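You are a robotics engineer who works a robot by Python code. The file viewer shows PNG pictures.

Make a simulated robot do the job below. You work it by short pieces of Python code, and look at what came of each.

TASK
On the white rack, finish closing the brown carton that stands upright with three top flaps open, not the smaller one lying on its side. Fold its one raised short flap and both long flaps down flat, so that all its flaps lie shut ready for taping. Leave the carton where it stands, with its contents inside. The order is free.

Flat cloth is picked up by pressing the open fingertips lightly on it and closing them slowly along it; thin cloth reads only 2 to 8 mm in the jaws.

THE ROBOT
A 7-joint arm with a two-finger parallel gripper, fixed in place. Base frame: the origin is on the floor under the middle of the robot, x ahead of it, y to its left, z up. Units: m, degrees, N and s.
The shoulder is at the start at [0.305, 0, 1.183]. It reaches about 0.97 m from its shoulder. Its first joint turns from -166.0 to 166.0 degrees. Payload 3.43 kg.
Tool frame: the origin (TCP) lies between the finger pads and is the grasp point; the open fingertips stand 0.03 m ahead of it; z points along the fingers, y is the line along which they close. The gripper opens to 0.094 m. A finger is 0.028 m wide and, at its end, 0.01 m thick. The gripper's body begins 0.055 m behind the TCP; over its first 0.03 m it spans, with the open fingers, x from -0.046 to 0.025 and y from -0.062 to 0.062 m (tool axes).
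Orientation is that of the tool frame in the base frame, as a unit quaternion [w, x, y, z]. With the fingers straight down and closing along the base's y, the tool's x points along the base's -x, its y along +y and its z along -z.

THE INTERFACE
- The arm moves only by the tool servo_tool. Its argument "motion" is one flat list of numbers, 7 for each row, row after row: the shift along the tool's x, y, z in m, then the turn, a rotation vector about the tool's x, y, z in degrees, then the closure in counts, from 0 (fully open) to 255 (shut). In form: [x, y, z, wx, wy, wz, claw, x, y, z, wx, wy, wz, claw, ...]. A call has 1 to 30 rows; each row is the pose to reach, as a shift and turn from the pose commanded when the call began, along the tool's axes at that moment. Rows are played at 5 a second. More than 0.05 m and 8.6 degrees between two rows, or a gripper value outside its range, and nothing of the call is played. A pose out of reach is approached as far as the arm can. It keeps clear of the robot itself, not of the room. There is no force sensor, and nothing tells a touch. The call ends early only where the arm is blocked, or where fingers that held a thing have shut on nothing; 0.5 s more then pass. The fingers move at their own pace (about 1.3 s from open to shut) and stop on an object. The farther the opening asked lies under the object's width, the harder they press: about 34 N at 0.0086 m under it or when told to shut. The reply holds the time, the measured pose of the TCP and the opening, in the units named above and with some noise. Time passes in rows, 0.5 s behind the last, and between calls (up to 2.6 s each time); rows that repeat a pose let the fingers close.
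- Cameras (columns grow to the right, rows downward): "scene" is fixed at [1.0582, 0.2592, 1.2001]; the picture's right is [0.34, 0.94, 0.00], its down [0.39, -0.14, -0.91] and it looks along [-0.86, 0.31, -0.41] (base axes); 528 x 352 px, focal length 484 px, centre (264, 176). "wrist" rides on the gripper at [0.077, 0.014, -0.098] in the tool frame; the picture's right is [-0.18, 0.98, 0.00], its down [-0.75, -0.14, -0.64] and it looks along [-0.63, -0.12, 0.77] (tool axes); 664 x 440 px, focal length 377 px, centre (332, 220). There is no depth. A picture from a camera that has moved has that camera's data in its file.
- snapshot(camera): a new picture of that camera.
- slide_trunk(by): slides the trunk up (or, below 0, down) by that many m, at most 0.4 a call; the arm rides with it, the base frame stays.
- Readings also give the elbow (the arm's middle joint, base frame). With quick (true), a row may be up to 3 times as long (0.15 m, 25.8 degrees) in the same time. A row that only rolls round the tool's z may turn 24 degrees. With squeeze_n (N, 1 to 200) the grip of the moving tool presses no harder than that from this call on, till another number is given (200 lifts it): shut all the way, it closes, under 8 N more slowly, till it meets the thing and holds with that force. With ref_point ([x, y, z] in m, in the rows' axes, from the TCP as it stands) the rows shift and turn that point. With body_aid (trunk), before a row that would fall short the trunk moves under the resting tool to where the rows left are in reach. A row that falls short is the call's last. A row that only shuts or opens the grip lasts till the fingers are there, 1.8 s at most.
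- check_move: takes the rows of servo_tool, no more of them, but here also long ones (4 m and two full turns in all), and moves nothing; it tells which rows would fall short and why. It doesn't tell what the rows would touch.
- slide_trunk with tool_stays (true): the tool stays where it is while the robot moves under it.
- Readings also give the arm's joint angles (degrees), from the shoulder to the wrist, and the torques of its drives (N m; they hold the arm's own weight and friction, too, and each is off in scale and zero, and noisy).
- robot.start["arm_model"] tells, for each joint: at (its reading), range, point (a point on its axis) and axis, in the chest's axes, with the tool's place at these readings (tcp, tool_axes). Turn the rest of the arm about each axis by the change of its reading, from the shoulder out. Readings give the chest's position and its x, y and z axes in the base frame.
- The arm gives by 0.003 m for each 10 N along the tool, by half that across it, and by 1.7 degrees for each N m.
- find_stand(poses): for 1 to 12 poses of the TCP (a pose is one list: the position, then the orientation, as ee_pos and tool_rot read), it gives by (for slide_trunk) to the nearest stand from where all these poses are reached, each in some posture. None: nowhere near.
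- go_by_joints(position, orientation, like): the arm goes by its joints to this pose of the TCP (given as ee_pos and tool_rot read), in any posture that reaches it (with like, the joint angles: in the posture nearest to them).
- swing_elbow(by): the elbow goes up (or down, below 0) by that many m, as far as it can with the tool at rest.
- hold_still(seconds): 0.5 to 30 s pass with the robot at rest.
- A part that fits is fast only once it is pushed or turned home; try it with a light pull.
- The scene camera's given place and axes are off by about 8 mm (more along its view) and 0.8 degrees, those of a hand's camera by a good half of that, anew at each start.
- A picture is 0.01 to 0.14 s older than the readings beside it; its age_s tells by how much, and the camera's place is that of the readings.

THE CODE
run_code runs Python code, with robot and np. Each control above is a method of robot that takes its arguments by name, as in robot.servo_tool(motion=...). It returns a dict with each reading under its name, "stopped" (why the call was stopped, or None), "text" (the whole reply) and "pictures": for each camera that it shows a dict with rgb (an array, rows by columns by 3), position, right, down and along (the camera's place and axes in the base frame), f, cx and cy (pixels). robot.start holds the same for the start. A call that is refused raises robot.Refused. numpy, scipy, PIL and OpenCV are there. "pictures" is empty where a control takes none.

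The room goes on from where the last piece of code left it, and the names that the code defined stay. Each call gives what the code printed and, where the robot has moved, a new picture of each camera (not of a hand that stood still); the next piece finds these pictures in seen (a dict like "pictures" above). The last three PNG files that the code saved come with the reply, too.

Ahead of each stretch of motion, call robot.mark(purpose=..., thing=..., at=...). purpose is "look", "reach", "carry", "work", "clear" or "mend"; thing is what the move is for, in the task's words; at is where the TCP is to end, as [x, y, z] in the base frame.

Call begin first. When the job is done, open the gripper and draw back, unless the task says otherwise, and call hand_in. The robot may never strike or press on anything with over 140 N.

Request:
begin()

```text
The code runs in /workdir/runs/start0.
clock: 0.0
ee_pos: [0.336, 0.3752, 1.0532]
tool_rot: [0.001, 0.0, 1.0, 0.0]
finger_gap: 0.0938
joint angles: [-27.6, 85.9, -74.1, 131.9, -82.4, 104.6, -20.1]
joint torques: [0.14, 23.3, 5.73, 0.13, 0.02, 0.02, 0.02]
elbow: [0.6433, 0.2215, 1.1645]
trunk travel left (down, up): [-0.298, 0.192]
chest position: [0.3072, 0.0006, 1.1814]
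chest axes: [[1.0, 0.0, -0.0014], [0.0, 1.0, -0.0009], [0.0014, 0.0009, 1.0]]
at 0 s; pictures: scene, wrist
```

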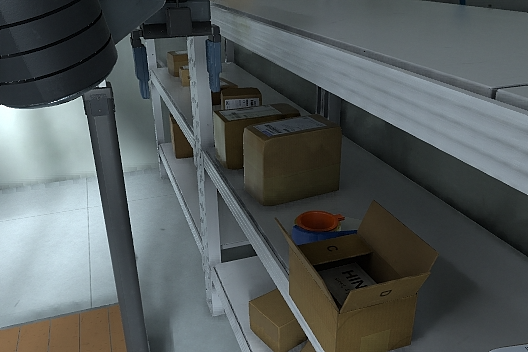

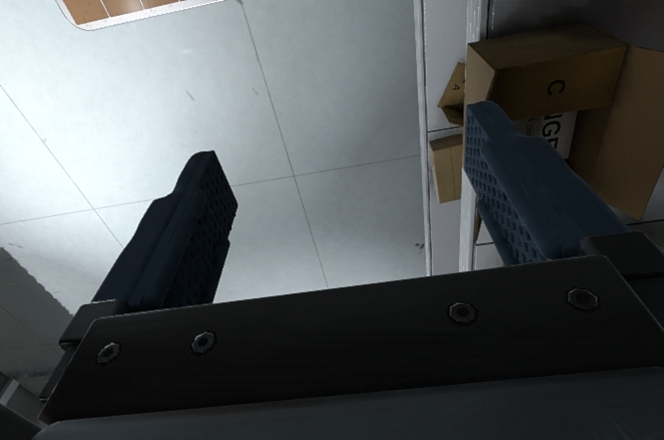

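```python
from PIL import Image
import json
s=robot.start
print(s.keys())
print(s['arm_model'])
for k,p in s['pictures'].items():
    print(k,{a:b for a,b in p.items() if a!='rgb'})
def up(p,name,box=None,k=3,g=0.7):
    im=p['rgb'] if isinstance(p,dict) else p
    im=(255*(np.asarray(im)/255.)**g).astype(np.uint8)
    I=Image.fromarray(im)
    if box: I=I.crop(box)
    I=I.resize((int(I.width*k),int(I.height*k)),Image.BICUBIC)
    I.save(name)
up(s['pictures']['scene'],'a.png',k=3)
up(s['pictures']['scene'],'b.png',box=(250,180,460,352),k=6)
up(s['pictures']['wrist'],'c.png',box=(400,0,664,260),k=4)
```

```text
dict_keys(['stopped', 'text', 'clock', 'ee_pos', 'tool_rot', 'finger_gap', 'joint angles', 'joint torques', 'elbow', 'trunk travel left (down, up)', 'chest position', 'chest axes', 'pictures', 'arm_model'])
{'at': [-27.57, 85.89, -74.1, 131.93, -82.36, 104.57, -20.14], 'range': [[-164.0, 164.0], [-84.0, 124.0], [-147.0, 147.0], [2.0, 147.0], [-164.0, 164.0], [-115.0, 115.0], [-172.0, 172.0]], 'point': [[-0.0017, -0.0012, 0.1013], [-0.0016, -0.0011, 0.0013], [0.1053, 0.0547, -0.0072], [0.3379, 0.2185, -0.0163], [0.2485, 0.2923, 0.0174], [0.0276, 0.3731, 0.0782], [0.0277, 0.3732, 0.0082]], 'axis': [[0.0014, 0.0009, -1.0], [0.4628, -0.8865, -0.0002], [0.8843, 0.4617, -0.0701], [0.1866, -0.2118, 0.9593], [-0.9093, 0.3324, 0.2502], [-0.3437, -0.9391, -0.0019], [0.0019, 0.0013, -1.0]], 'slides': [False, False, False, False, False, False, False], 'tcp': [0.028, 0.3733, -0.1268], 'tool_axes': [[-1.0, -0.0006, -0.0019], [-0.0006, 1.0, 0.0013], [0.0019, 0.0013, -1.0]]}
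scene {'position': array([1.0582, 0.2592, 1.2001]), 'right': array([0.3357, 0.942 , 0.    ]), 'down': array([ 0.3884, -0.1384, -0.911 ]), 'along': array([-0.8582,  0.3058, -0.4124]), 'f': 483.6, 'cx': 264.0, 'cy': 176.0, 'age_s': 0.117}
wrist {'position': array([0.2592, 0.3906, 1.1502]), 'right': array([ 0.1825,  0.9832, -0.001 ]), 'down': array([ 0.7535, -0.1392,  0.6426]), 'along': array([ 0.6317, -0.118 , -0.7662]), 'f': 377.4, 'cx': 332.0, 'cy': 220.0, 'age_s': 0.103}
at 0 s; pictures: a.png, b.png, c.png
```

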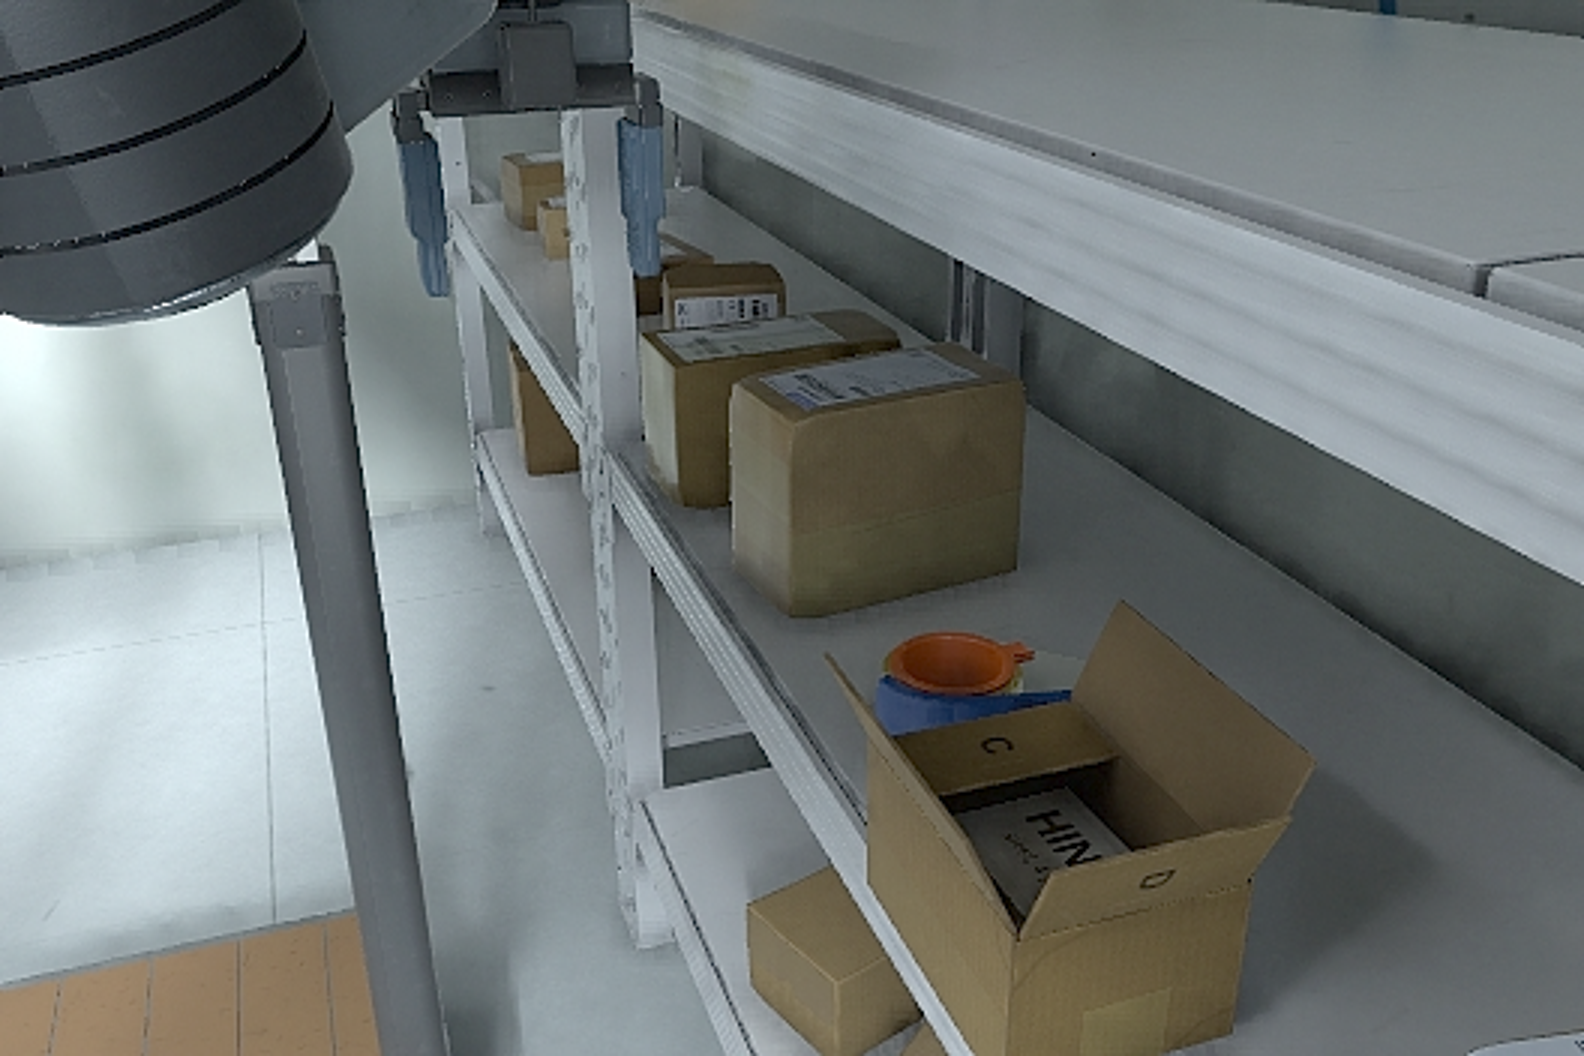

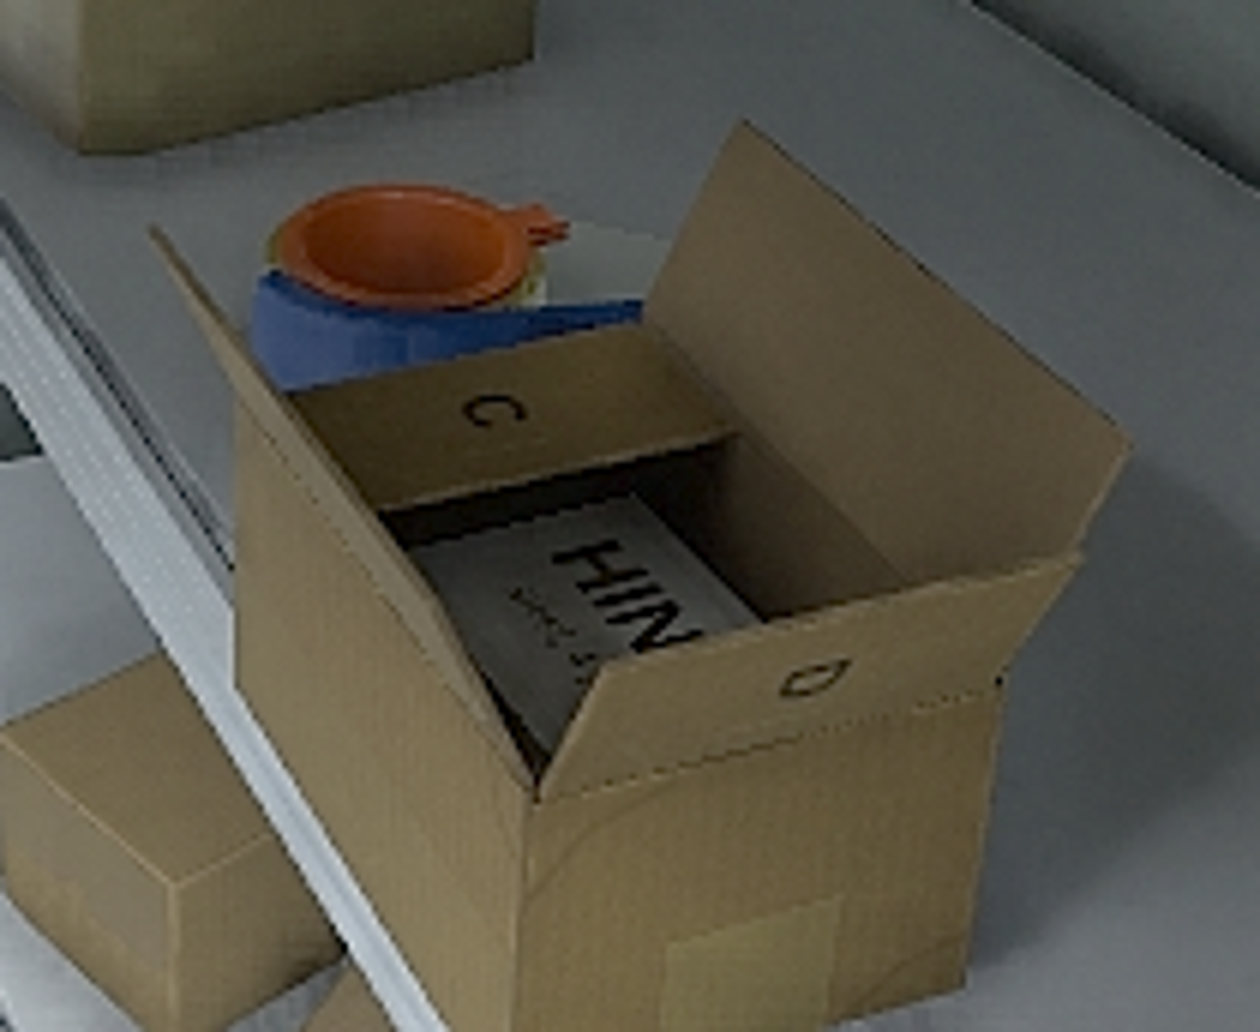

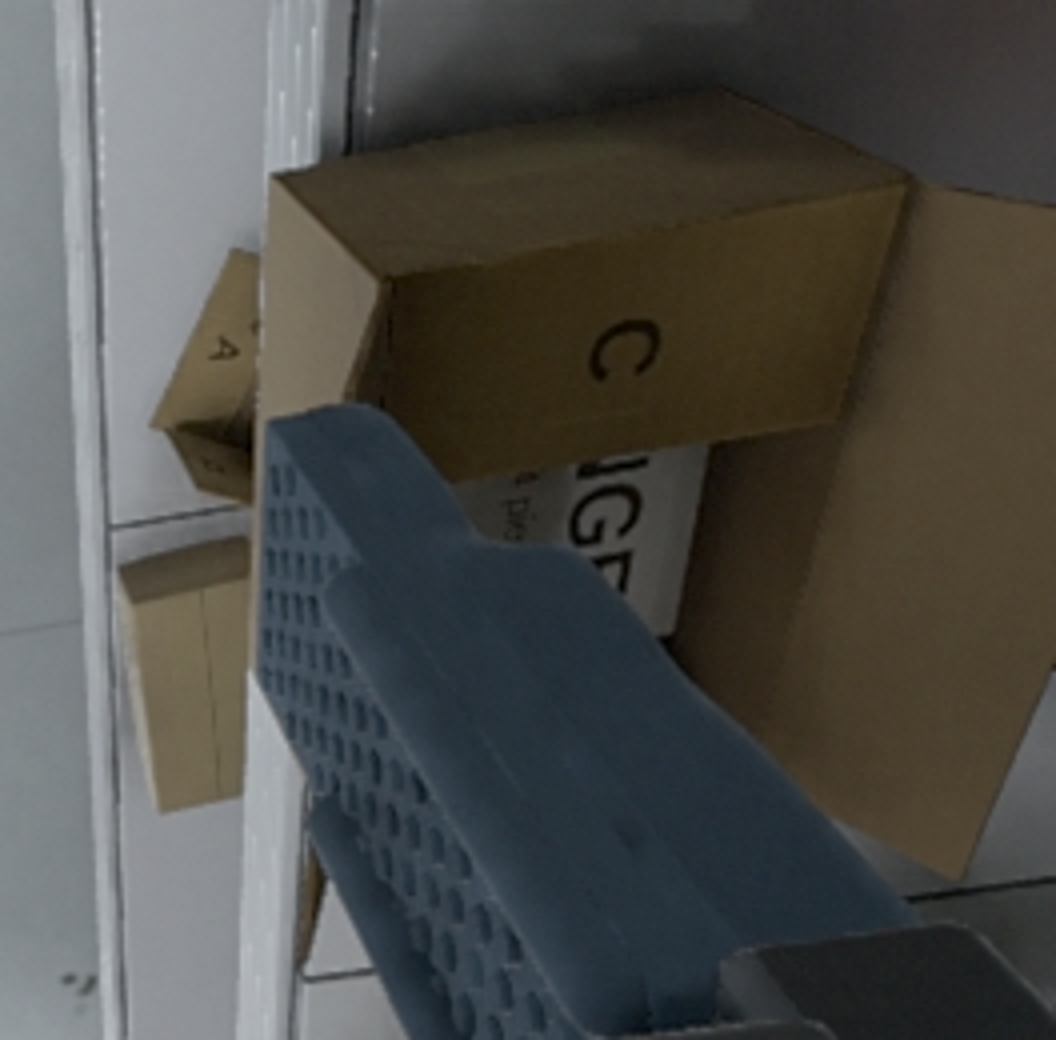

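```python
S0=s['pictures']['scene'];W0=s['pictures']['wrist']
def ray(p,u,v):
    d=np.array(p['along'])+np.array(p['right'])*(u-p['cx'])/p['f']+np.array(p['down'])*(v-p['cy'])/p['f']
    return np.array(p['position']),d/np.linalg.norm(d)
def tri(*obs):
    A=np.zeros((3,3));b=np.zeros(3);rs=[]
    for p,u,v in obs:
        o,d=ray(p,u,v);M=np.eye(3)-np.outer(d,d);A+=M;b+=M@o;rs.append((o,M))
    x=np.linalg.solve(A,b)
    return x.round(4),[round(float(np.linalg.norm(M@(x-o))),4) for o,M in rs]
def proj(p,X):
    X=np.asarray(X)-p['position'];z=X@p['along']
    return np.stack([p['cx']+p['f']*(X@p['right'])/z,p['cy']+p['f']*(X@p['down'])/z],-1)
def onp(p,u,v,ax,val):
    o,d=ray(p,u,v);return (o+d*(val-o[ax])/d[ax]).round(4)
sb=lambda x,y:(S0,250+x/6,180+y/6)
wc=lambda x,y:(W0,400+x/4,y/4)
print('h -x+y',tri(sb(642,322),wc(908,180)))
print('h -x-y',tri(sb(240,397),wc(385,278)))
print('Cfree+y',tri(sb(737,432),wc(838,420)))
print('near tip -x',tri(sb(152,228),wc(273,176)))
print('far tip +x',tri(sb(1133,443),wc(960,880)))
print('near tip +x',tri(sb(440,600),wc(252,670)))
```

```text
h -x+y (array([0.4185, 0.66  , 0.7529]), [0.0022, 0.0022])
h -x-y (array([0.4181, 0.5329, 0.7551]), [0.0011, 0.0011])
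Cfree+y (array([0.4796, 0.6568, 0.7546]), [0.0001, 0.0001])
near tip -x (array([0.3803, 0.5073, 0.789 ]), [0.0141, 0.0141])
far tip +x (array([0.5969, 0.6864, 0.818 ]), [0.0004, 0.0004])
near tip +x (array([0.5351, 0.5197, 0.7619]), [0.0187, 0.0187])
at 0 s; pictures: none, as the robot has not moved
```

```python
print('bot -x-y',tri(sb(236,685),wc(273,176)))
print('near tip -x',tri(sb(152,228),wc(345,400)))
from scipy.optimize import least_squares
from scipy.spatial.transform import Rotation as Rot
def model(q):
    cx,cy,zt,yaw,L,W,H,fl,aN,aF,aD,aC=q[:12]
    R=Rot.from_euler('z',yaw,degrees=True).as_matrix()
    P={}
    def w(x,y,z): return R@np.array([x,y,z])+[cx,cy,zt]
    r=np.radians
    for sx,nx in((-1,'-'),(1,'+')):
        for sy,ny in((-1,'-'),(1,'+')):
            P['h'+nx+ny]=w(sx*L/2,sy*W/2,0);P['b'+nx+ny]=w(sx*L/2,sy*W/2,-H)
        P['N'+nx]=w(sx*L/2,-W/2+fl*np.cos(r(aN)),fl*np.sin(r(aN)))
        P['F'+nx]=w(sx*L/2,W/2-fl*np.cos(r(aF)),fl*np.sin(r(aF)))
        P['D'+nx]=w(L/2-fl*np.cos(r(aD)),sx*(W/2-0.002),fl*np.sin(r(aD)))
        P['C'+nx]=w(-L/2+fl*np.cos(r(aC)),sx*(W/2-0.002),fl*np.sin(r(aC)))
    return P
obs=[('h-+',sb(642,322)),('h--',sb(240,397)),('C+',sb(737,432)),('N-',sb(152,228)),('F+',sb(1133,443)),('F-',sb(742,120)),('h+-',sb(533,800)),('h++',sb(1005,682)),('D-',sb(607,665)),('D+',sb(1083,553)),('b--',sb(236,685)),('b++',sb(967,987)),('N+',sb(437,600)),
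('h-+',wc(908,180)),('h--',wc(385,278)),('C+',wc(838,420)),('F+',wc(960,880)),('b--',wc(273,176)),('b-+',wc(722,87))]
def res(q):
    P=model(q);return np.concatenate([proj(p,P[n])-[u,v] for n,(p,u,v) in obs])
r=least_squares(res,[0.507,0.596,0.754,0,0.18,0.127,0.11,0.063,110,110,110,0])
q0=r.x;print(q0.round(4));print(r.fun.round(1).reshape(-1,2))
for k,v in model(q0).items():print(k,v.round(4))
```

```text
bot -x-y (array([0.42  , 0.5323, 0.6563]), [0.0019, 0.0019])
near tip -x (array([0.4203, 0.5048, 0.8158]), [0.0012, 0.0012])
[ 5.074000e-01  5.951000e-01  7.558000e-01  7.130000e-02  1.791000e-01
  1.275000e-01  9.760000e-02  6.480000e-02  1.128811e+02  1.160953e+02
  1.150826e+02 -1.510300e+00]
[[-1.7 -0.7]
 [-1.5  0. ]
 [ 0.8  1.2]
 [-0.5 -0.3]
 [ 0.3  2. ]
 [-1.3  1.2]
 [-0.6 -0.1]
 [-0.6 -0.3]
 [ 1.5 -1. ]
 [ 3.1 -1.6]
 [-2.  -1.1]
 [-2.6  0.4]
 [ 1.   1.2]
 [ 3.3  0.6]
 [-0.3  0.5]
 [-0.8  2.4]
 [-1.6 -2.6]
 [ 1.2 -1. ]
 [-0.2  0. ]]
h-- [0.4179 0.5312 0.7558]
b-- [0.4179 0.5312 0.6583]
h-+ [0.4178 0.6587 0.7558]
b-+ [0.4178 0.6587 0.6583]
N- [0.418  0.506  0.8155]
F- [0.4177 0.6872 0.814 ]
D- [0.6245 0.5335 0.8145]
C- [0.4827 0.5333 0.7541]
h+- [0.597  0.5314 0.7558]
b+- [0.597  0.5314 0.6583]
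h++ [0.5968 0.659  0.7558]
b++ [0.5968 0.659  0.6583]
N+ [0.597  0.5062 0.8155]
F+ [0.5968 0.6875 0.814 ]
D+ [0.6243 0.657  0.8145]
C+ [0.4825 0.6568 0.7541]
at 0 s; pictures: none, as the robot has not moved
```

```python
up(S0,'a.png',box=(190,0,528,220),k=4,g=0.9)
up(S0,'b.png',box=(180,120,340,352),k=5,g=0.9)
up(W0,'c.png',k=2)
# middle shelf beam in wrist: plane through camera
for n,(x,y) in dict(outer1=(268,20),outer2=(243,1000),mid1=(322,20),mid2=(295,1000),groove=(356,20)).items():
    o,d=ray(*wc(x,y));print(n,d[1]/d[2],onp(*wc(x,y),2,0.658))
```

```text
outer1 -0.2763472274742017 [0.3755 0.5266 0.658 ]
outer2 -0.2884206681689803 [0.7778 0.5326 0.658 ]
mid1 -0.307388999937259 [0.3784 0.5419 0.658 ]
mid2 -0.3357411980396228 [0.7821 0.5559 0.658 ]
groove -0.32693281377359795 [0.3802 0.5515 0.658 ]
at 0 s; pictures: a.png, b.png, c.png
```

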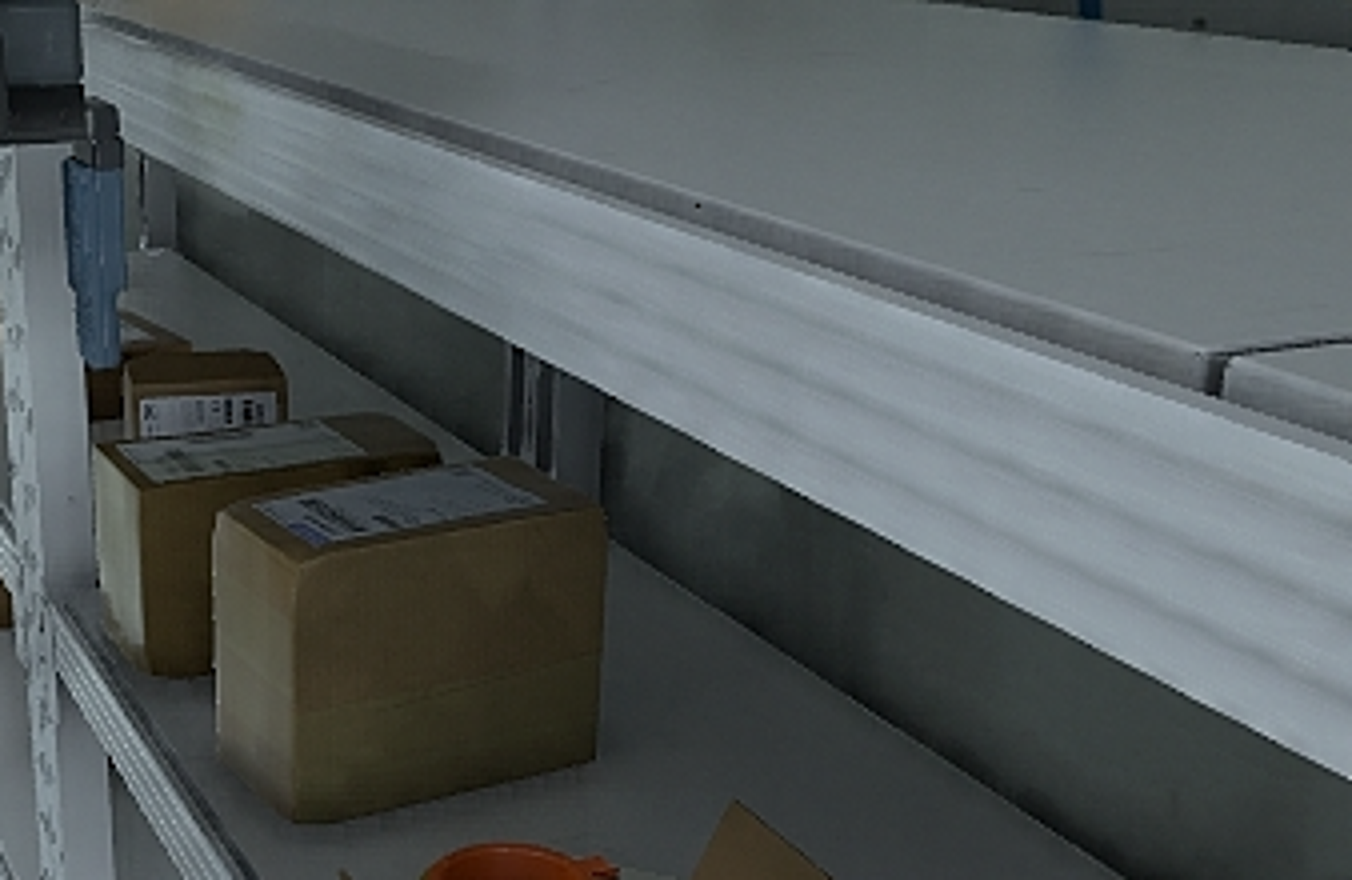

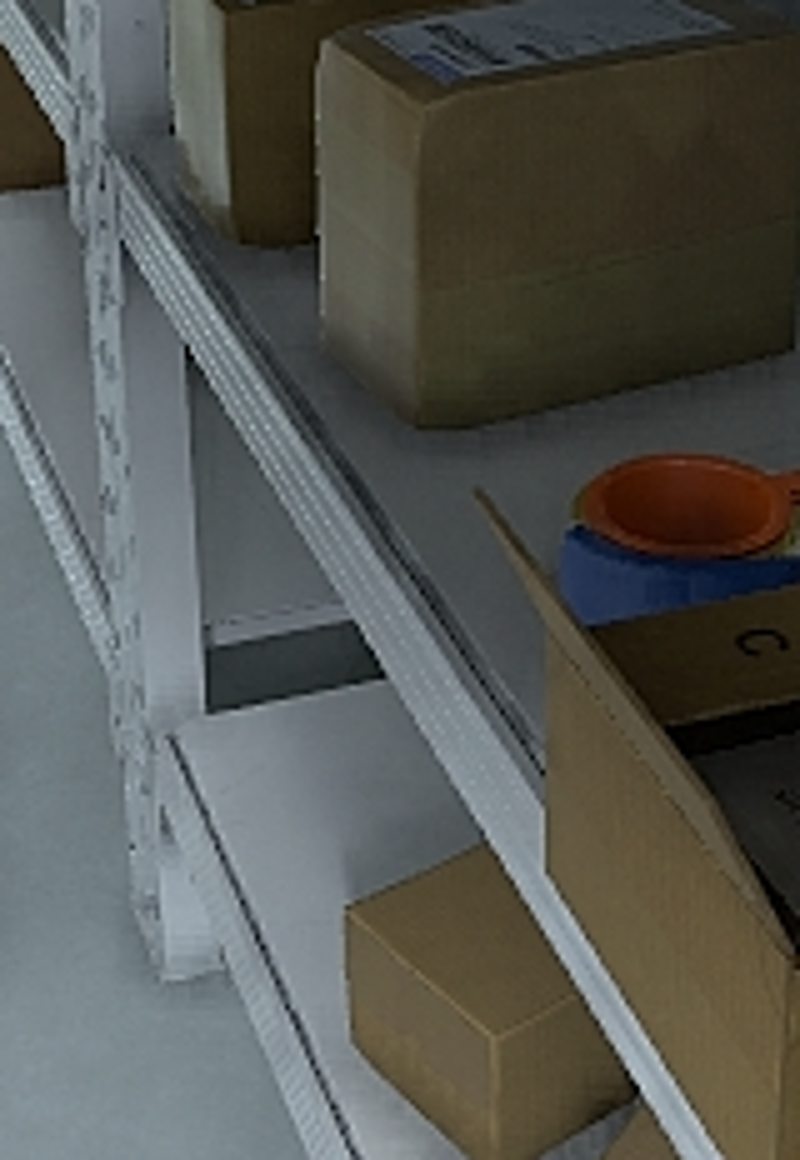

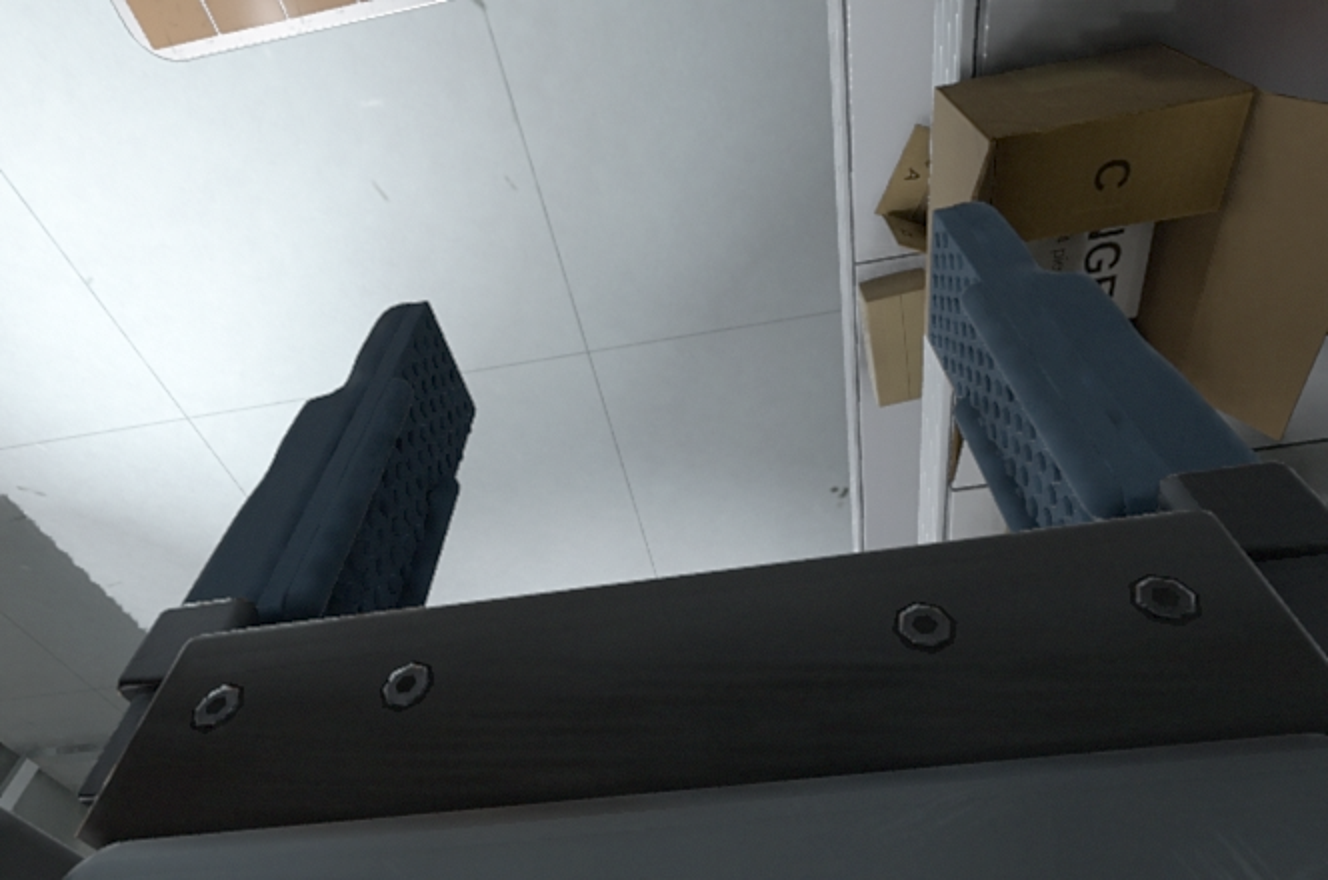

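```python
def plane(p,a,b):
    o,d1=ray(p,*a);o,d2=ray(p,*b);n=np.cross(d1,d2);n/=np.linalg.norm(n);return n,n@o
def line_at(pl1,pl2,x):
    return np.linalg.solve(np.array([pl1[0],pl2[0],[1,0,0]]),[pl1[1],pl2[1],x]).round(4)
b5=lambda x,y:(180+x/5,120+y/5)
a4=lambda x,y:(190+x/4,y/4)
low=(plane(S0,b5(185,345),b5(660,1130)),plane(W0,wc(268,20)[1:],wc(240,1000)[1:]))
top=(plane(S0,b5(118,165),b5(545,810)),plane(W0,wc(322,20)[1:],wc(295,1000)[1:]))
for x in(-.3,0.3,0.5,0.7):print(line_at(*low,x),line_at(*top,x))
for y in (0.53,0.545,0.56):
    print(y,[onp(S0,*a4(*p),1,y) for p in[(180,170),(510,340),(1350,778),(1350,465),(600,208),(1210,352)]])
print('post',onp(S0,*b5(165,980),2,0))
print('tape',onp(S0,317,221,2,0.73),onp(S0,295,250,2,0.658))
print('box',onp(S0,264,205,2,0.658))
```

```text
[-0.3     0.5157  0.6696] [-0.3     0.484   0.7731]
[0.3    0.5343 0.6266] [0.3    0.5302 0.688 ]
[0.5    0.5406 0.6123] [0.5    0.5456 0.6596]
[0.7    0.5468 0.5979] [0.7    0.561  0.6312]
0.53 [array([0.13  , 0.53  , 1.0485]), array([0.5029, 0.53  , 1.0504]), array([0.8384, 0.53  , 1.0513]), array([0.824, 0.53 , 1.103]), array([0.5573, 0.53  , 1.1011]), array([0.7894, 0.53  , 1.114 ])]
0.545 [array([0.0785, 0.545 , 1.0401]), array([0.4722, 0.545 , 1.0422]), array([0.8263, 0.545 , 1.043 ]), array([0.811 , 0.545 , 1.0976]), array([0.5296, 0.545 , 1.0957]), array([0.7745, 0.545 , 1.1093])]
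0.56 [array([0.0271, 0.56  , 1.0318]), array([0.4414, 0.56  , 1.0339]), array([0.8141, 0.56  , 1.0348]), array([0.798 , 0.56  , 1.0922]), array([0.5019, 0.56  , 1.0902]), array([0.7597, 0.56  , 1.1045])]
post [-0.3283  0.5545  0.    ]
tape [0.3157 0.6338 0.73  ] [0.2946 0.5981 0.658 ]
box [0.0891 0.6045 0.658 ]
at 0 s; pictures: none, as the robot has not moved
```

```python
am=s['arm_model'];Q0=np.array(am['at']);PT=np.array(am['point']);AX=np.array(am['axis']);AX/=np.linalg.norm(AX,axis=1)[:,None]
RNG=np.array(am['range']);CH0=np.array(s['chest position'])
def fk(q,chest):
    R=np.eye(3);t=np.zeros(3);pts=[]
    for i in range(7):
        pts.append(R@PT[i]+t)
        Ri=Rot.from_rotvec(AX[i]*np.radians(q[i]-Q0[i])).as_matrix()
        t=t+R@(PT[i]-Ri@PT[i]);R=R@Ri
    return R@np.array(am['tcp'])+t+chest,R@np.array(am['tool_axes']).T,np.array(pts)+chest
def q2R(q):return Rot.from_quat([q[1],q[2],q[3],q[0]]).as_matrix()
def R2q(R):
    x,y,z,w=Rot.from_matrix(R).as_quat();return [float(w),float(x),float(y),float(z)]
Rdown=np.diag([-1.,1,-1])
def ori(yaw,tilt,roll=0):
    return Rot.from_euler('z',-yaw,degrees=True).as_matrix()@Rot.from_euler('y',tilt,degrees=True).as_matrix()@Rdown@Rot.from_euler('z',roll,degrees=True).as_matrix()
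print(ori(22,45).T.round(2))
def ik(p,R,qi,chest,ez=None):
    def f(q):
        a,B,P=fk(q,chest)
        r=[(a-p)*1000,Rot.from_matrix(B@R.T).as_rotvec()*300,(q-qi)*0.003]
        if ez is not None:r.append([(P[3,2]-ez)*20])
        return np.concatenate(r)
    r=least_squares(f,np.clip(qi,RNG[:,0]+.1,RNG[:,1]-.1),bounds=(RNG[:,0],RNG[:,1]))
    return r.x,np.linalg.norm(r.fun[:6])
ch=CH0+[0,0,-0.28]
q=Q0.copy()
for tip,yaw,tilt in [((0.5,0.38,0.82),20,25),((0.63,0.42,0.82),40,50),((0.65,0.60,0.80),35,50),((0.65,0.60,0.80),25,48),((0.55,0.60,0.76),15,45),((0.5,0.46,0.8),15,45),((0.5,0.57,0.76),15,45),((0.48,0.67,0.835),15,55),((0.48,0.67,0.80),12,50),((0.5,0.595,0.76),5,45)]:
    R=ori(yaw,tilt);p=np.array(tip)-0.03*R[:,2]
    q,e=ik(p,R,q,ch,0.9);P=fk(q,ch)[2]
    print(tip,yaw,tilt,q.round(0),round(e,2),'elb',P[3].round(3),'wr',P[5].round(3))
# finger shape
Rt=q2R(s['tool_rot']);pt=np.array(s['ee_pos'])
def tool_on(u,v,y):
    o,d=ray(W0,u,v);o=Rt.T@(o-pt);d=Rt.T@d
    return (o+d*(y-o[1])/d[1]).round(4)
for x,y in[(427,303),(475,410),(456,480),(458,487),(408,380),(325,612),(430,600)]:print('L',tool_on(x/2,y/2,-0.047))
for x,y in[(934,210),(928,338),(957,398),(968,287),(1090,515),(1010,528)]:print('R',tool_on(x/2,y/2,0.047))
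up(S0,'a.png',box=(110,0,240,110),k=9)
```

```text
[[-0.66  0.26  0.71]
 [ 0.37  0.93  0.  ]
 [-0.66  0.26 -0.71]]
(0.5, 0.38, 0.82) 20 25 [  0.  87. -68. 116. -65.  92. -40.] 0.0 elb [0.709 0.033 0.9  ] wr [0.593 0.346 1.033]
(0.63, 0.42, 0.82) 40 50 [ 11.  88. -79.  98. -49.  71. -56.] 0.0 elb [ 0.708 -0.043  0.9  ] wr [0.768 0.304 0.971]
(0.65, 0.6, 0.8) 35 50 [-18.  88. -79.  59. -51.  80. -69.] 0.0 elb [0.676 0.162 0.9  ] wr [0.797 0.497 0.951]
(0.65, 0.6, 0.8) 25 48 [-26.  88. -73.  46. -55.  93. -79.] 0.0 elb [0.653 0.207 0.9  ] wr [0.808 0.526 0.957]
(0.55, 0.6, 0.76) 15 45 [-25.  89. -84.  63. -50.  85. -78.] 0.0 elb [0.655 0.203 0.9  ] wr [0.71  0.557 0.926]
(0.5, 0.46, 0.8) 15 45 [ -4.  89. -79. 100. -50.  78. -62.] 0.0 elb [0.705 0.067 0.9  ] wr [0.661 0.417 0.966]
(0.5, 0.57, 0.76) 15 45 [-19.  89. -85.  79. -50.  77. -70.] 0.0 elb [0.673 0.169 0.9  ] wr [0.66  0.527 0.926]
(0.48, 0.67, 0.835) 15 55 [-37.  88. -72.  51. -50.  88. -73.] 0.0 elb [0.604 0.273 0.9  ] wr [0.666 0.62  0.97 ]
(0.48, 0.67, 0.8) 12 50 [-39.  88. -76.  49. -52.  90. -77.] 0.0 elb [0.595 0.282 0.9  ] wr [0.656 0.633 0.951]
(0.5, 0.595, 0.76) 5 45 [-28.  89. -85.  65. -49.  88. -81.] 0.0 elb [0.643 0.223 0.9  ] wr [0.666 0.581 0.926]
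L [ 0.0089 -0.047   0.0402]
L [-0.0199 -0.047   0.0407]
L [-0.021  -0.047   0.0183]
L [-0.0225 -0.047   0.0177]
L [ 0.0046 -0.047   0.0187]
L [ 0.0006 -0.047  -0.0316]
L [-0.0246 -0.047  -0.0101]
R [0.0233 0.047  0.0131]
R [0.0002 0.047  0.0132]
R [-0.0001  0.047  -0.0036]
R [ 0.0198  0.047  -0.0045]
R [ 0.0162  0.047  -0.0445]
R [-0.0035  0.047  -0.0279]
at 0 s; pictures: a.png
```

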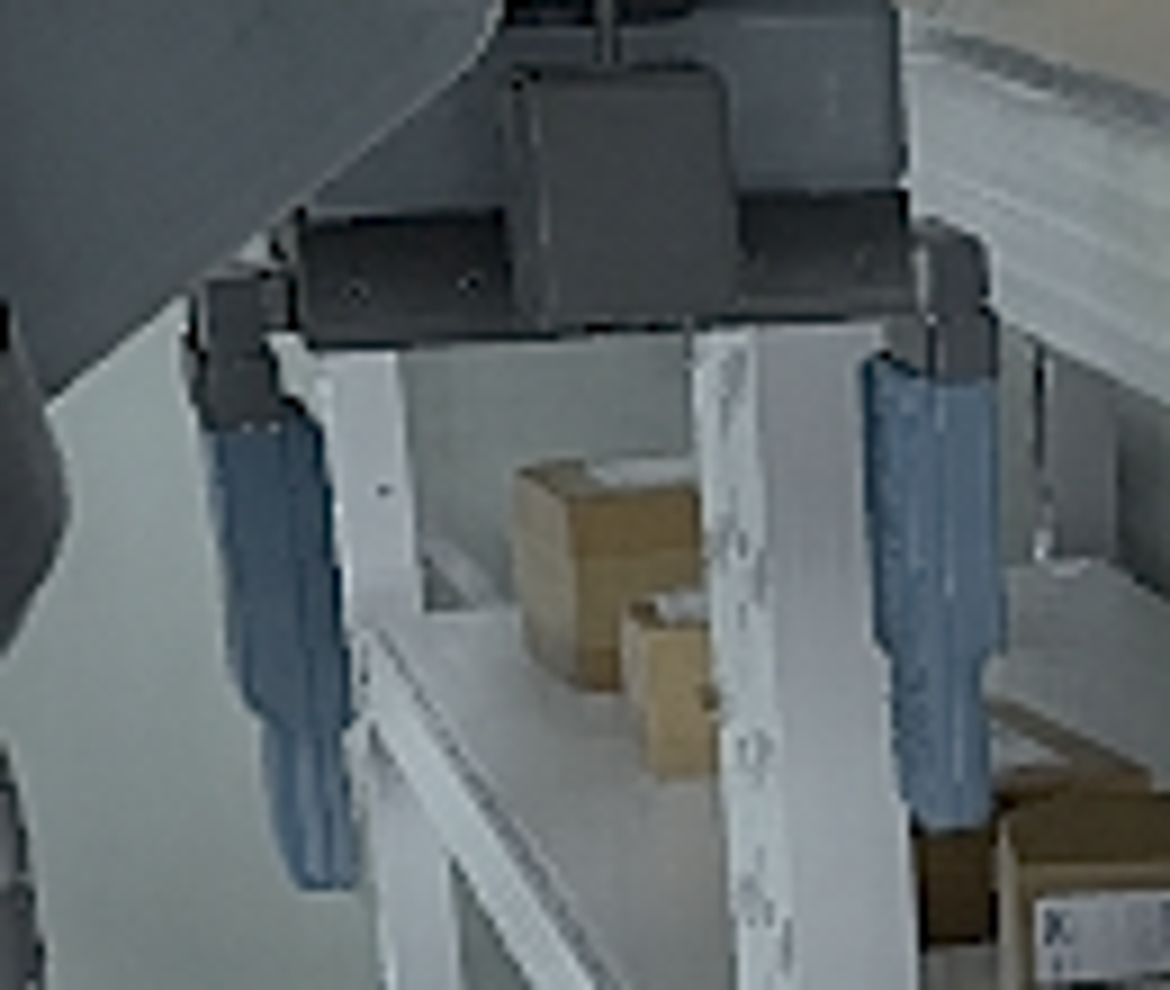

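```python
from scipy.spatial.transform import Slerp
from scipy.interpolate import PchipInterpolator
cmd=dict(p=np.array(s['ee_pos']),R=q2R(s['tool_rot']))
log=[(s,s['pictures'])]
def cnt(g):return float(np.clip(255*(1-g/0.094),0,255))
def pose(w):
    R=ori(w[3],w[4]);return np.array(w[:3])-0.03*R[:,2],R
def rows(ws):
    out=[]
    for w in ws:
        p,R=pose(w)
        out+=list(cmd['R'].T@(p-cmd['p']))+list(Rot.from_matrix(cmd['R'].T@R).as_rotvec(degrees=True))+[cnt(w[5])]
    return [float(x) for x in out]
def path(ws,ns):
    t=np.concatenate([[0],np.cumsum(ns)]);return PchipInterpolator(t,np.array(ws,float))(np.arange(1,t[-1]+1))
def show(r):
    R=q2R(r['tool_rot']);P=fk(np.array(r['joint angles']),np.array(r['chest position']))[2]
    print('stopped',r['stopped'],'tip',(np.array(r['ee_pos'])+0.03*R[:,2]).round(4),'gap',r['finger_gap'],'\n q',r['joint angles'],'tq',r['joint torques'],'\n elbow',r['elbow'],'wrist',P[5].round(3),'chest',r['chest position'])
def go(ws,purpose,thing):
    global cur,last
    p,R=pose(ws[-1]);robot.mark(purpose=purpose,thing=thing,at=[float(x) for x in p])
    r=robot.servo_tool(motion=rows(ws));last=r
    if r['stopped']: cmd.update(p=np.array(r['ee_pos']),R=q2R(r['tool_rot']));print(r['text'])
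    else: cmd.update(p=p,R=R)
    cur=list(ws[-1]);show(r);return r
cur=[0.336,0.3752,1.0232,0,0,0.094]
ws=path([cur,[0.61,0.44,1.12,32,50,0.03]],[11])
print(robot.check_move(motion=rows(ws))['text'])
r=go(ws,'reach','raised short flap of the carton');log.append((r,r['pictures']))
print(r['pictures'].keys())
if not r['stopped']:
    robot.mark(purpose='reach',thing='raised short flap of the carton',at=[float(x) for x in cmd['p']+[0,0,-0.28]])
    r=robot.slide_trunk(by=-0.28);show(r);last=r
    cmd['p']=cmd['p']+[0,0,-0.28];cur[2]-=0.28
```

```text
every row is in reach
stopped None tip [0.6078 0.4409 1.1203] gap 0.0298 
 q [0.0, 75.1, -59.3, 94.2, -62.3, 90.8, -49.5] tq [-0.48, 30.16, 6.1, 3.26, 0.85, -0.49, 0.08] 
 elbow [0.6994, 0.032, 1.1023] wrist [0.76  0.342 1.275] chest [0.3077, 0.0004, 1.1831]
dict_keys([])
stopped None tip [0.6081 0.4384 0.8414] gap 0.0298 
 q [-0.3, 74.6, -58.7, 94.2, -62.8, 91.4, -49.2] tq [0.5, 29.42, 5.71, 3.37, 0.71, -0.52, -0.05] 
 elbow [0.7009, 0.0344, 0.8172] wrist [0.758 0.342 0.996] chest [0.306, 0.0004, 0.9043]
at 7 s; pictures: scene, wrist
```

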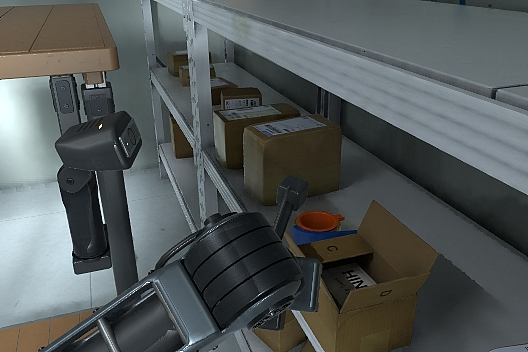

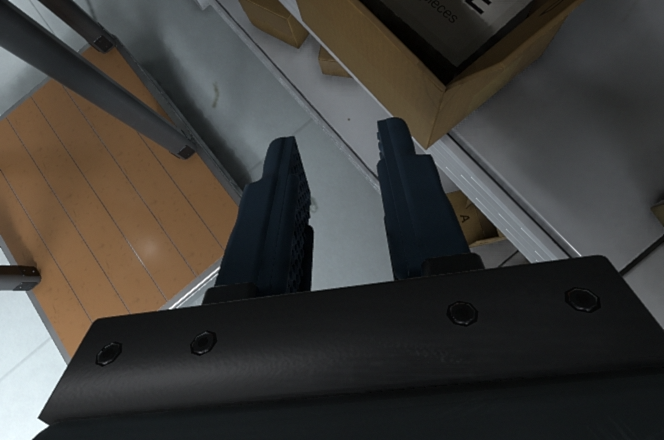

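```python
from PIL import ImageDraw
log=[(s,s['pictures']),(last,seen)]
S1,W1=seen['scene'],seen['wrist']
P=fk(np.array(last['joint angles']),np.array(last['chest position']))[2]
print(proj(S1,P[5]),(P[5]-S1['position'])@S1['along'],proj(S1,W1['position']),W1['position'])
up(S1,'a.png',box=(100,160,360,352),k=5)
up(W1,'b.png',box=(290,0,620,200),k=4)
for k,v in model(q0).items():print(k,((proj(W1,v)-[290,0])*4).round())
```

```text
[233.803077   252.90524204] 0.36715892297409686 [285.2934805  194.80977895] [0.6568 0.4249 0.9831]
h-- [ -27. -273.]
b-- [79. 91.]
h-+ [ 514. -722.]
b-+ [ 480. -242.]
N- [-273. -542.]
F- [  700. -1336.]
D- [933. 305.]
C- [208. -53.]
h+- [659. 399.]
b+- [580. 613.]
h++ [1290. -125.]
b++ [1028.  240.]
N+ [585. 292.]
F+ [1765. -683.]
D+ [1769. -390.]
C+ [ 756. -509.]
at 7 s; pictures: a.png, b.png
```

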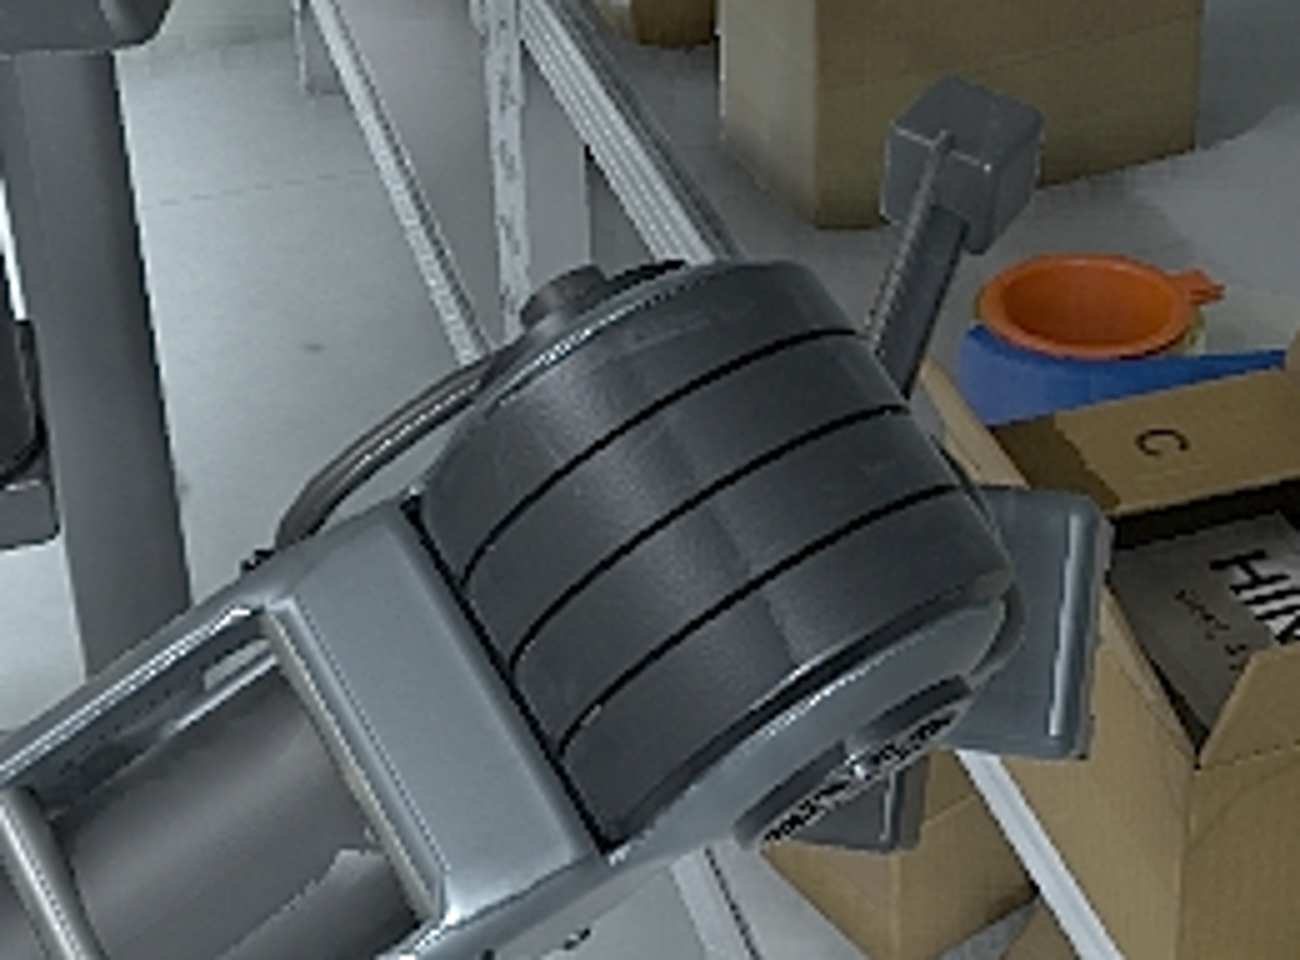

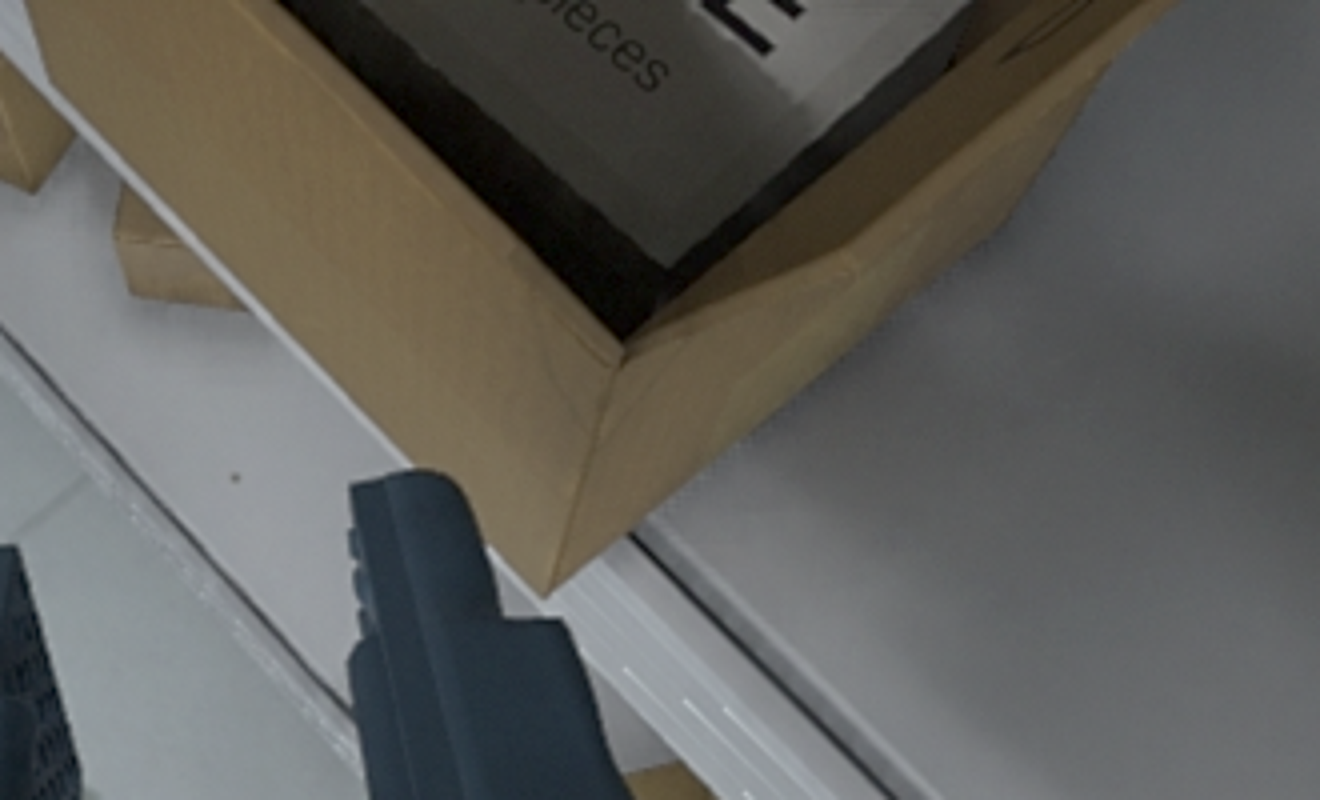

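```python
def corr(p,c):
    B=np.array([p['right'],p['down'],p['along']]).T
    B2=B@Rot.from_rotvec(np.radians(c[3:])).as_matrix()
    d=dict(p);d.update(position=np.array(p['position'])+B@c[:3],right=B2[:,0],down=B2[:,1],along=B2[:,2]);return d
w1=lambda x,y:(W1,290+x/4,y/4)
obs2=obs+[('b--',w1(50,82)),('h+-',w1(622,362)),('b+-',w1(547,597)),('b++',w1(1000,228)),('D-',w1(848,255))]
def tp(r,v):return np.array(r['ee_pos'])+q2R(r['tool_rot'])@np.array(v)
r1=last
def fobs(hw,tz):
    return [(tp(s,[hw,-.0469,tz]),(W0,213.5,151.5)),(tp(s,[-hw,-.0469,tz]),(W0,237.5,205)),(tp(s,[hw,.0469,tz]),(W0,467,105)),(tp(s,[-hw,.0469,tz]),(W0,464,169)),
    (tp(r1,[hw,.0149,tz]),w1(351,484)),(tp(r1,[hw,-.0149,tz]),w1(18,546)),
    (tp(s,[-hw,-.0469,tz]),(S0,110+358/9,886/9)),(tp(s,[-hw,.0469,tz]),(S0,110+925/9,828/9))]
def cam(p,z):return corr(p,z[12:18] if p['f']>400 else z[18:24])
def model(q,ins=0.004):
    cx,cy,zt,yaw,L,W,H,fl,aN,aF,aD,aC=q[:12]
    R=Rot.from_euler('z',yaw,degrees=True).as_matrix();P={}
    def w(x,y,z): return R@np.array([x,y,z])+[cx,cy,zt]
    r=np.radians
    for sx,nx in((-1,'-'),(1,'+')):
        for sy,ny in((-1,'-'),(1,'+')):
            P['h'+nx+ny]=w(sx*L/2,sy*W/2,0);P['b'+nx+ny]=w(sx*L/2,sy*W/2,-H)
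        P['N'+nx]=w(sx*(L/2-.001),-W/2+.001+fl*np.cos(r(aN)),0.002+fl*np.sin(r(aN)))
        P['F'+nx]=w(sx*(L/2-.001),W/2-.001-fl*np.cos(r(aF)),0.002+fl*np.sin(r(aF)))
        P['D'+nx]=w(L/2-.001-fl*np.cos(r(aD)),sx*(W/2-ins),fl*np.sin(r(aD)))
        P['C'+nx]=w(-L/2+.001+fl*np.cos(r(aC)),sx*(W/2-ins),fl*np.sin(r(aC)))
    return P
def res2(z):
    P=model(z)
    a=[proj(cam(p,z),P[n])-[u,v] for n,(p,u,v) in obs2]
    a+=[proj(cam(p,z),X)-[u,v] for X,(p,u,v) in fobs(z[24],z[25])]
    a+=[z[12:18]/[.006,.006,.01,.6,.6,.6],z[18:24]/[.004,.004,.005,.4,.4,.4],[(z[24]-.0135)/.001,(z[25]-.03)/.001]]
    return np.concatenate(a)
r=least_squares(res2,np.concatenate([q0,np.zeros(12),[.0135,.03]]),x_scale='jac');Z=r.x
np.set_printoptions(suppress=True,linewidth=150)
print(Z.round(4));print(r.fun.round(1));print(np.sqrt(np.diag(np.linalg.inv(r.jac.T@r.jac))).round(4))
for k,v in model(Z).items():print(k,v.round(4))
Sc=cam(S0,Z);W1c=cam(W1,Z);W0c=cam(W0,Z)
zs=Z[2]-Z[6]
print('shelf edge',onp(W1c,*w1(650,525)[1:],2,zs),onp(W1c,*w1(925,790)[1:],2,zs))
low=(plane(Sc,b5(185,345),b5(660,1130)),plane(W1c,(439,168),(530,262)))
print(line_at(*low,0.6))
for y in (0.53,0.545,0.56):print(y,[onp(Sc,*a4(*p),1,y) for p in[(510,340),(1350,778)]])
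print('contents',tri((Sc,*sb(632,492)[1:]),(W0c,*wc(712,440)[1:])),onp(W1c,*w1(670,268)[1:],2,0.72),onp(W0c,*wc(672,635)[1:],2,0.72),onp(Sc,*sb(632,492)[1:],2,0.72))
```

```text
[  0.5012   0.5818   0.7661  -0.3492   0.1762   0.1239   0.0964   0.06   114.1014 118.0558 115.8913  -0.8558   0.002   -0.0041   0.0097   0.3466
  -0.9737   1.0091  -0.0028   0.0038   0.0017   0.7255  -0.6525   0.2861   0.0133   0.0297]
[-0.4 -1.  -0.   0.3 -0.1 -0.3  1.1  1.2 -0.8  1.6 -0.7  2.  -0.4 -0.6 -0.1 -1.2  1.  -0.6  0.1 -1.1  0.7 -0.4 -0.6  0.5  0.4  1.2  3.5 -0.  -0.6
  0.2 -1.2  1.2 -1.  -1.9  0.7 -0.6 -0.8  0.3 -0.9 -0.5 -3.5  1.9  0.2  1.1  0.1 -0.3  2.4 -1.1 -0.4 -1.4  0.   0.2 -1.1 -0.3  0.1  0.2 -1.2  1.2
  2.6  0.1 -0.4 -0.7  0.1 -1.   0.3 -0.7  1.   0.6 -1.6  1.7 -0.7  0.9  0.3  1.8 -1.6  0.7 -0.2 -0.3]
[0.0009 0.0014 0.0013 0.2153 0.0009 0.0009 0.001  0.0006 1.0942 1.2445 0.5678 1.2915 0.0036 0.0033 0.0027 0.2537 0.2889 0.167  0.0005 0.0009 0.0009
 0.207  0.1711 0.1645 0.0002 0.0009]
h-- [0.4127 0.5204 0.7661]
b-- [0.4127 0.5204 0.6698]
h-+ [0.4135 0.6443 0.7661]
b-+ [0.4135 0.6443 0.6698]
N- [0.4136 0.4969 0.8229]
F- [0.4146 0.6715 0.8211]
D- [0.6142 0.5232 0.8201]
C- [0.4737 0.5241 0.7652]
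h+- [0.589  0.5193 0.7661]
b+- [0.589  0.5193 0.6698]
h++ [0.5897 0.6432 0.7661]
b++ [0.5897 0.6432 0.6698]
N+ [0.5878 0.4959 0.8229]
F+ [0.5889 0.6704 0.8211]
D+ [0.6149 0.639  0.8201]
C+ [0.4744 0.6399 0.7652]
shelf edge [0.5905 0.5461 0.6698] [0.6677 0.547  0.6698]
[0.6    0.5414 0.5882]
0.53 [array([0.4849, 0.53  , 1.0512]), array([0.8254, 0.53  , 1.0491])]
0.545 [array([0.453 , 0.545 , 1.0428]), array([0.8128, 0.545 , 1.0405])]
0.56 [array([0.4212, 0.56  , 1.0344]), array([0.8002, 0.56  , 1.032 ])]
contents (array([0.4765, 0.6108, 0.7562]), [0.0035, 0.0035]) [0.567  0.5618 0.72  ] [0.5649 0.6367 0.72  ] [0.4321 0.6343 0.72  ]
at 7 s; pictures: none, as the robot has not moved
```

```python
ws=path([cur,[0.648,0.505,0.832,30,52,0.03],[0.652,0.585,0.808,27,52,0.03]],[3,4])
print(robot.check_move(motion=rows(ws))['text'])
r=go(ws,'reach','raised short flap of the carton')
```

```text
every row is in reach
stopped None tip [0.6511 0.584  0.8095] gap 0.0298 
 q [-23.0, 81.3, -60.0, 52.8, -63.9, 96.0, -72.3] tq [0.37, 36.13, 4.69, 4.73, 0.95, -0.25, 0.06] 
 elbow [0.6621, 0.1879, 0.864] wrist [0.815 0.499 0.957] chest [0.306, 0.0007, 0.9042]
at 9 s; pictures: scene, wrist
```

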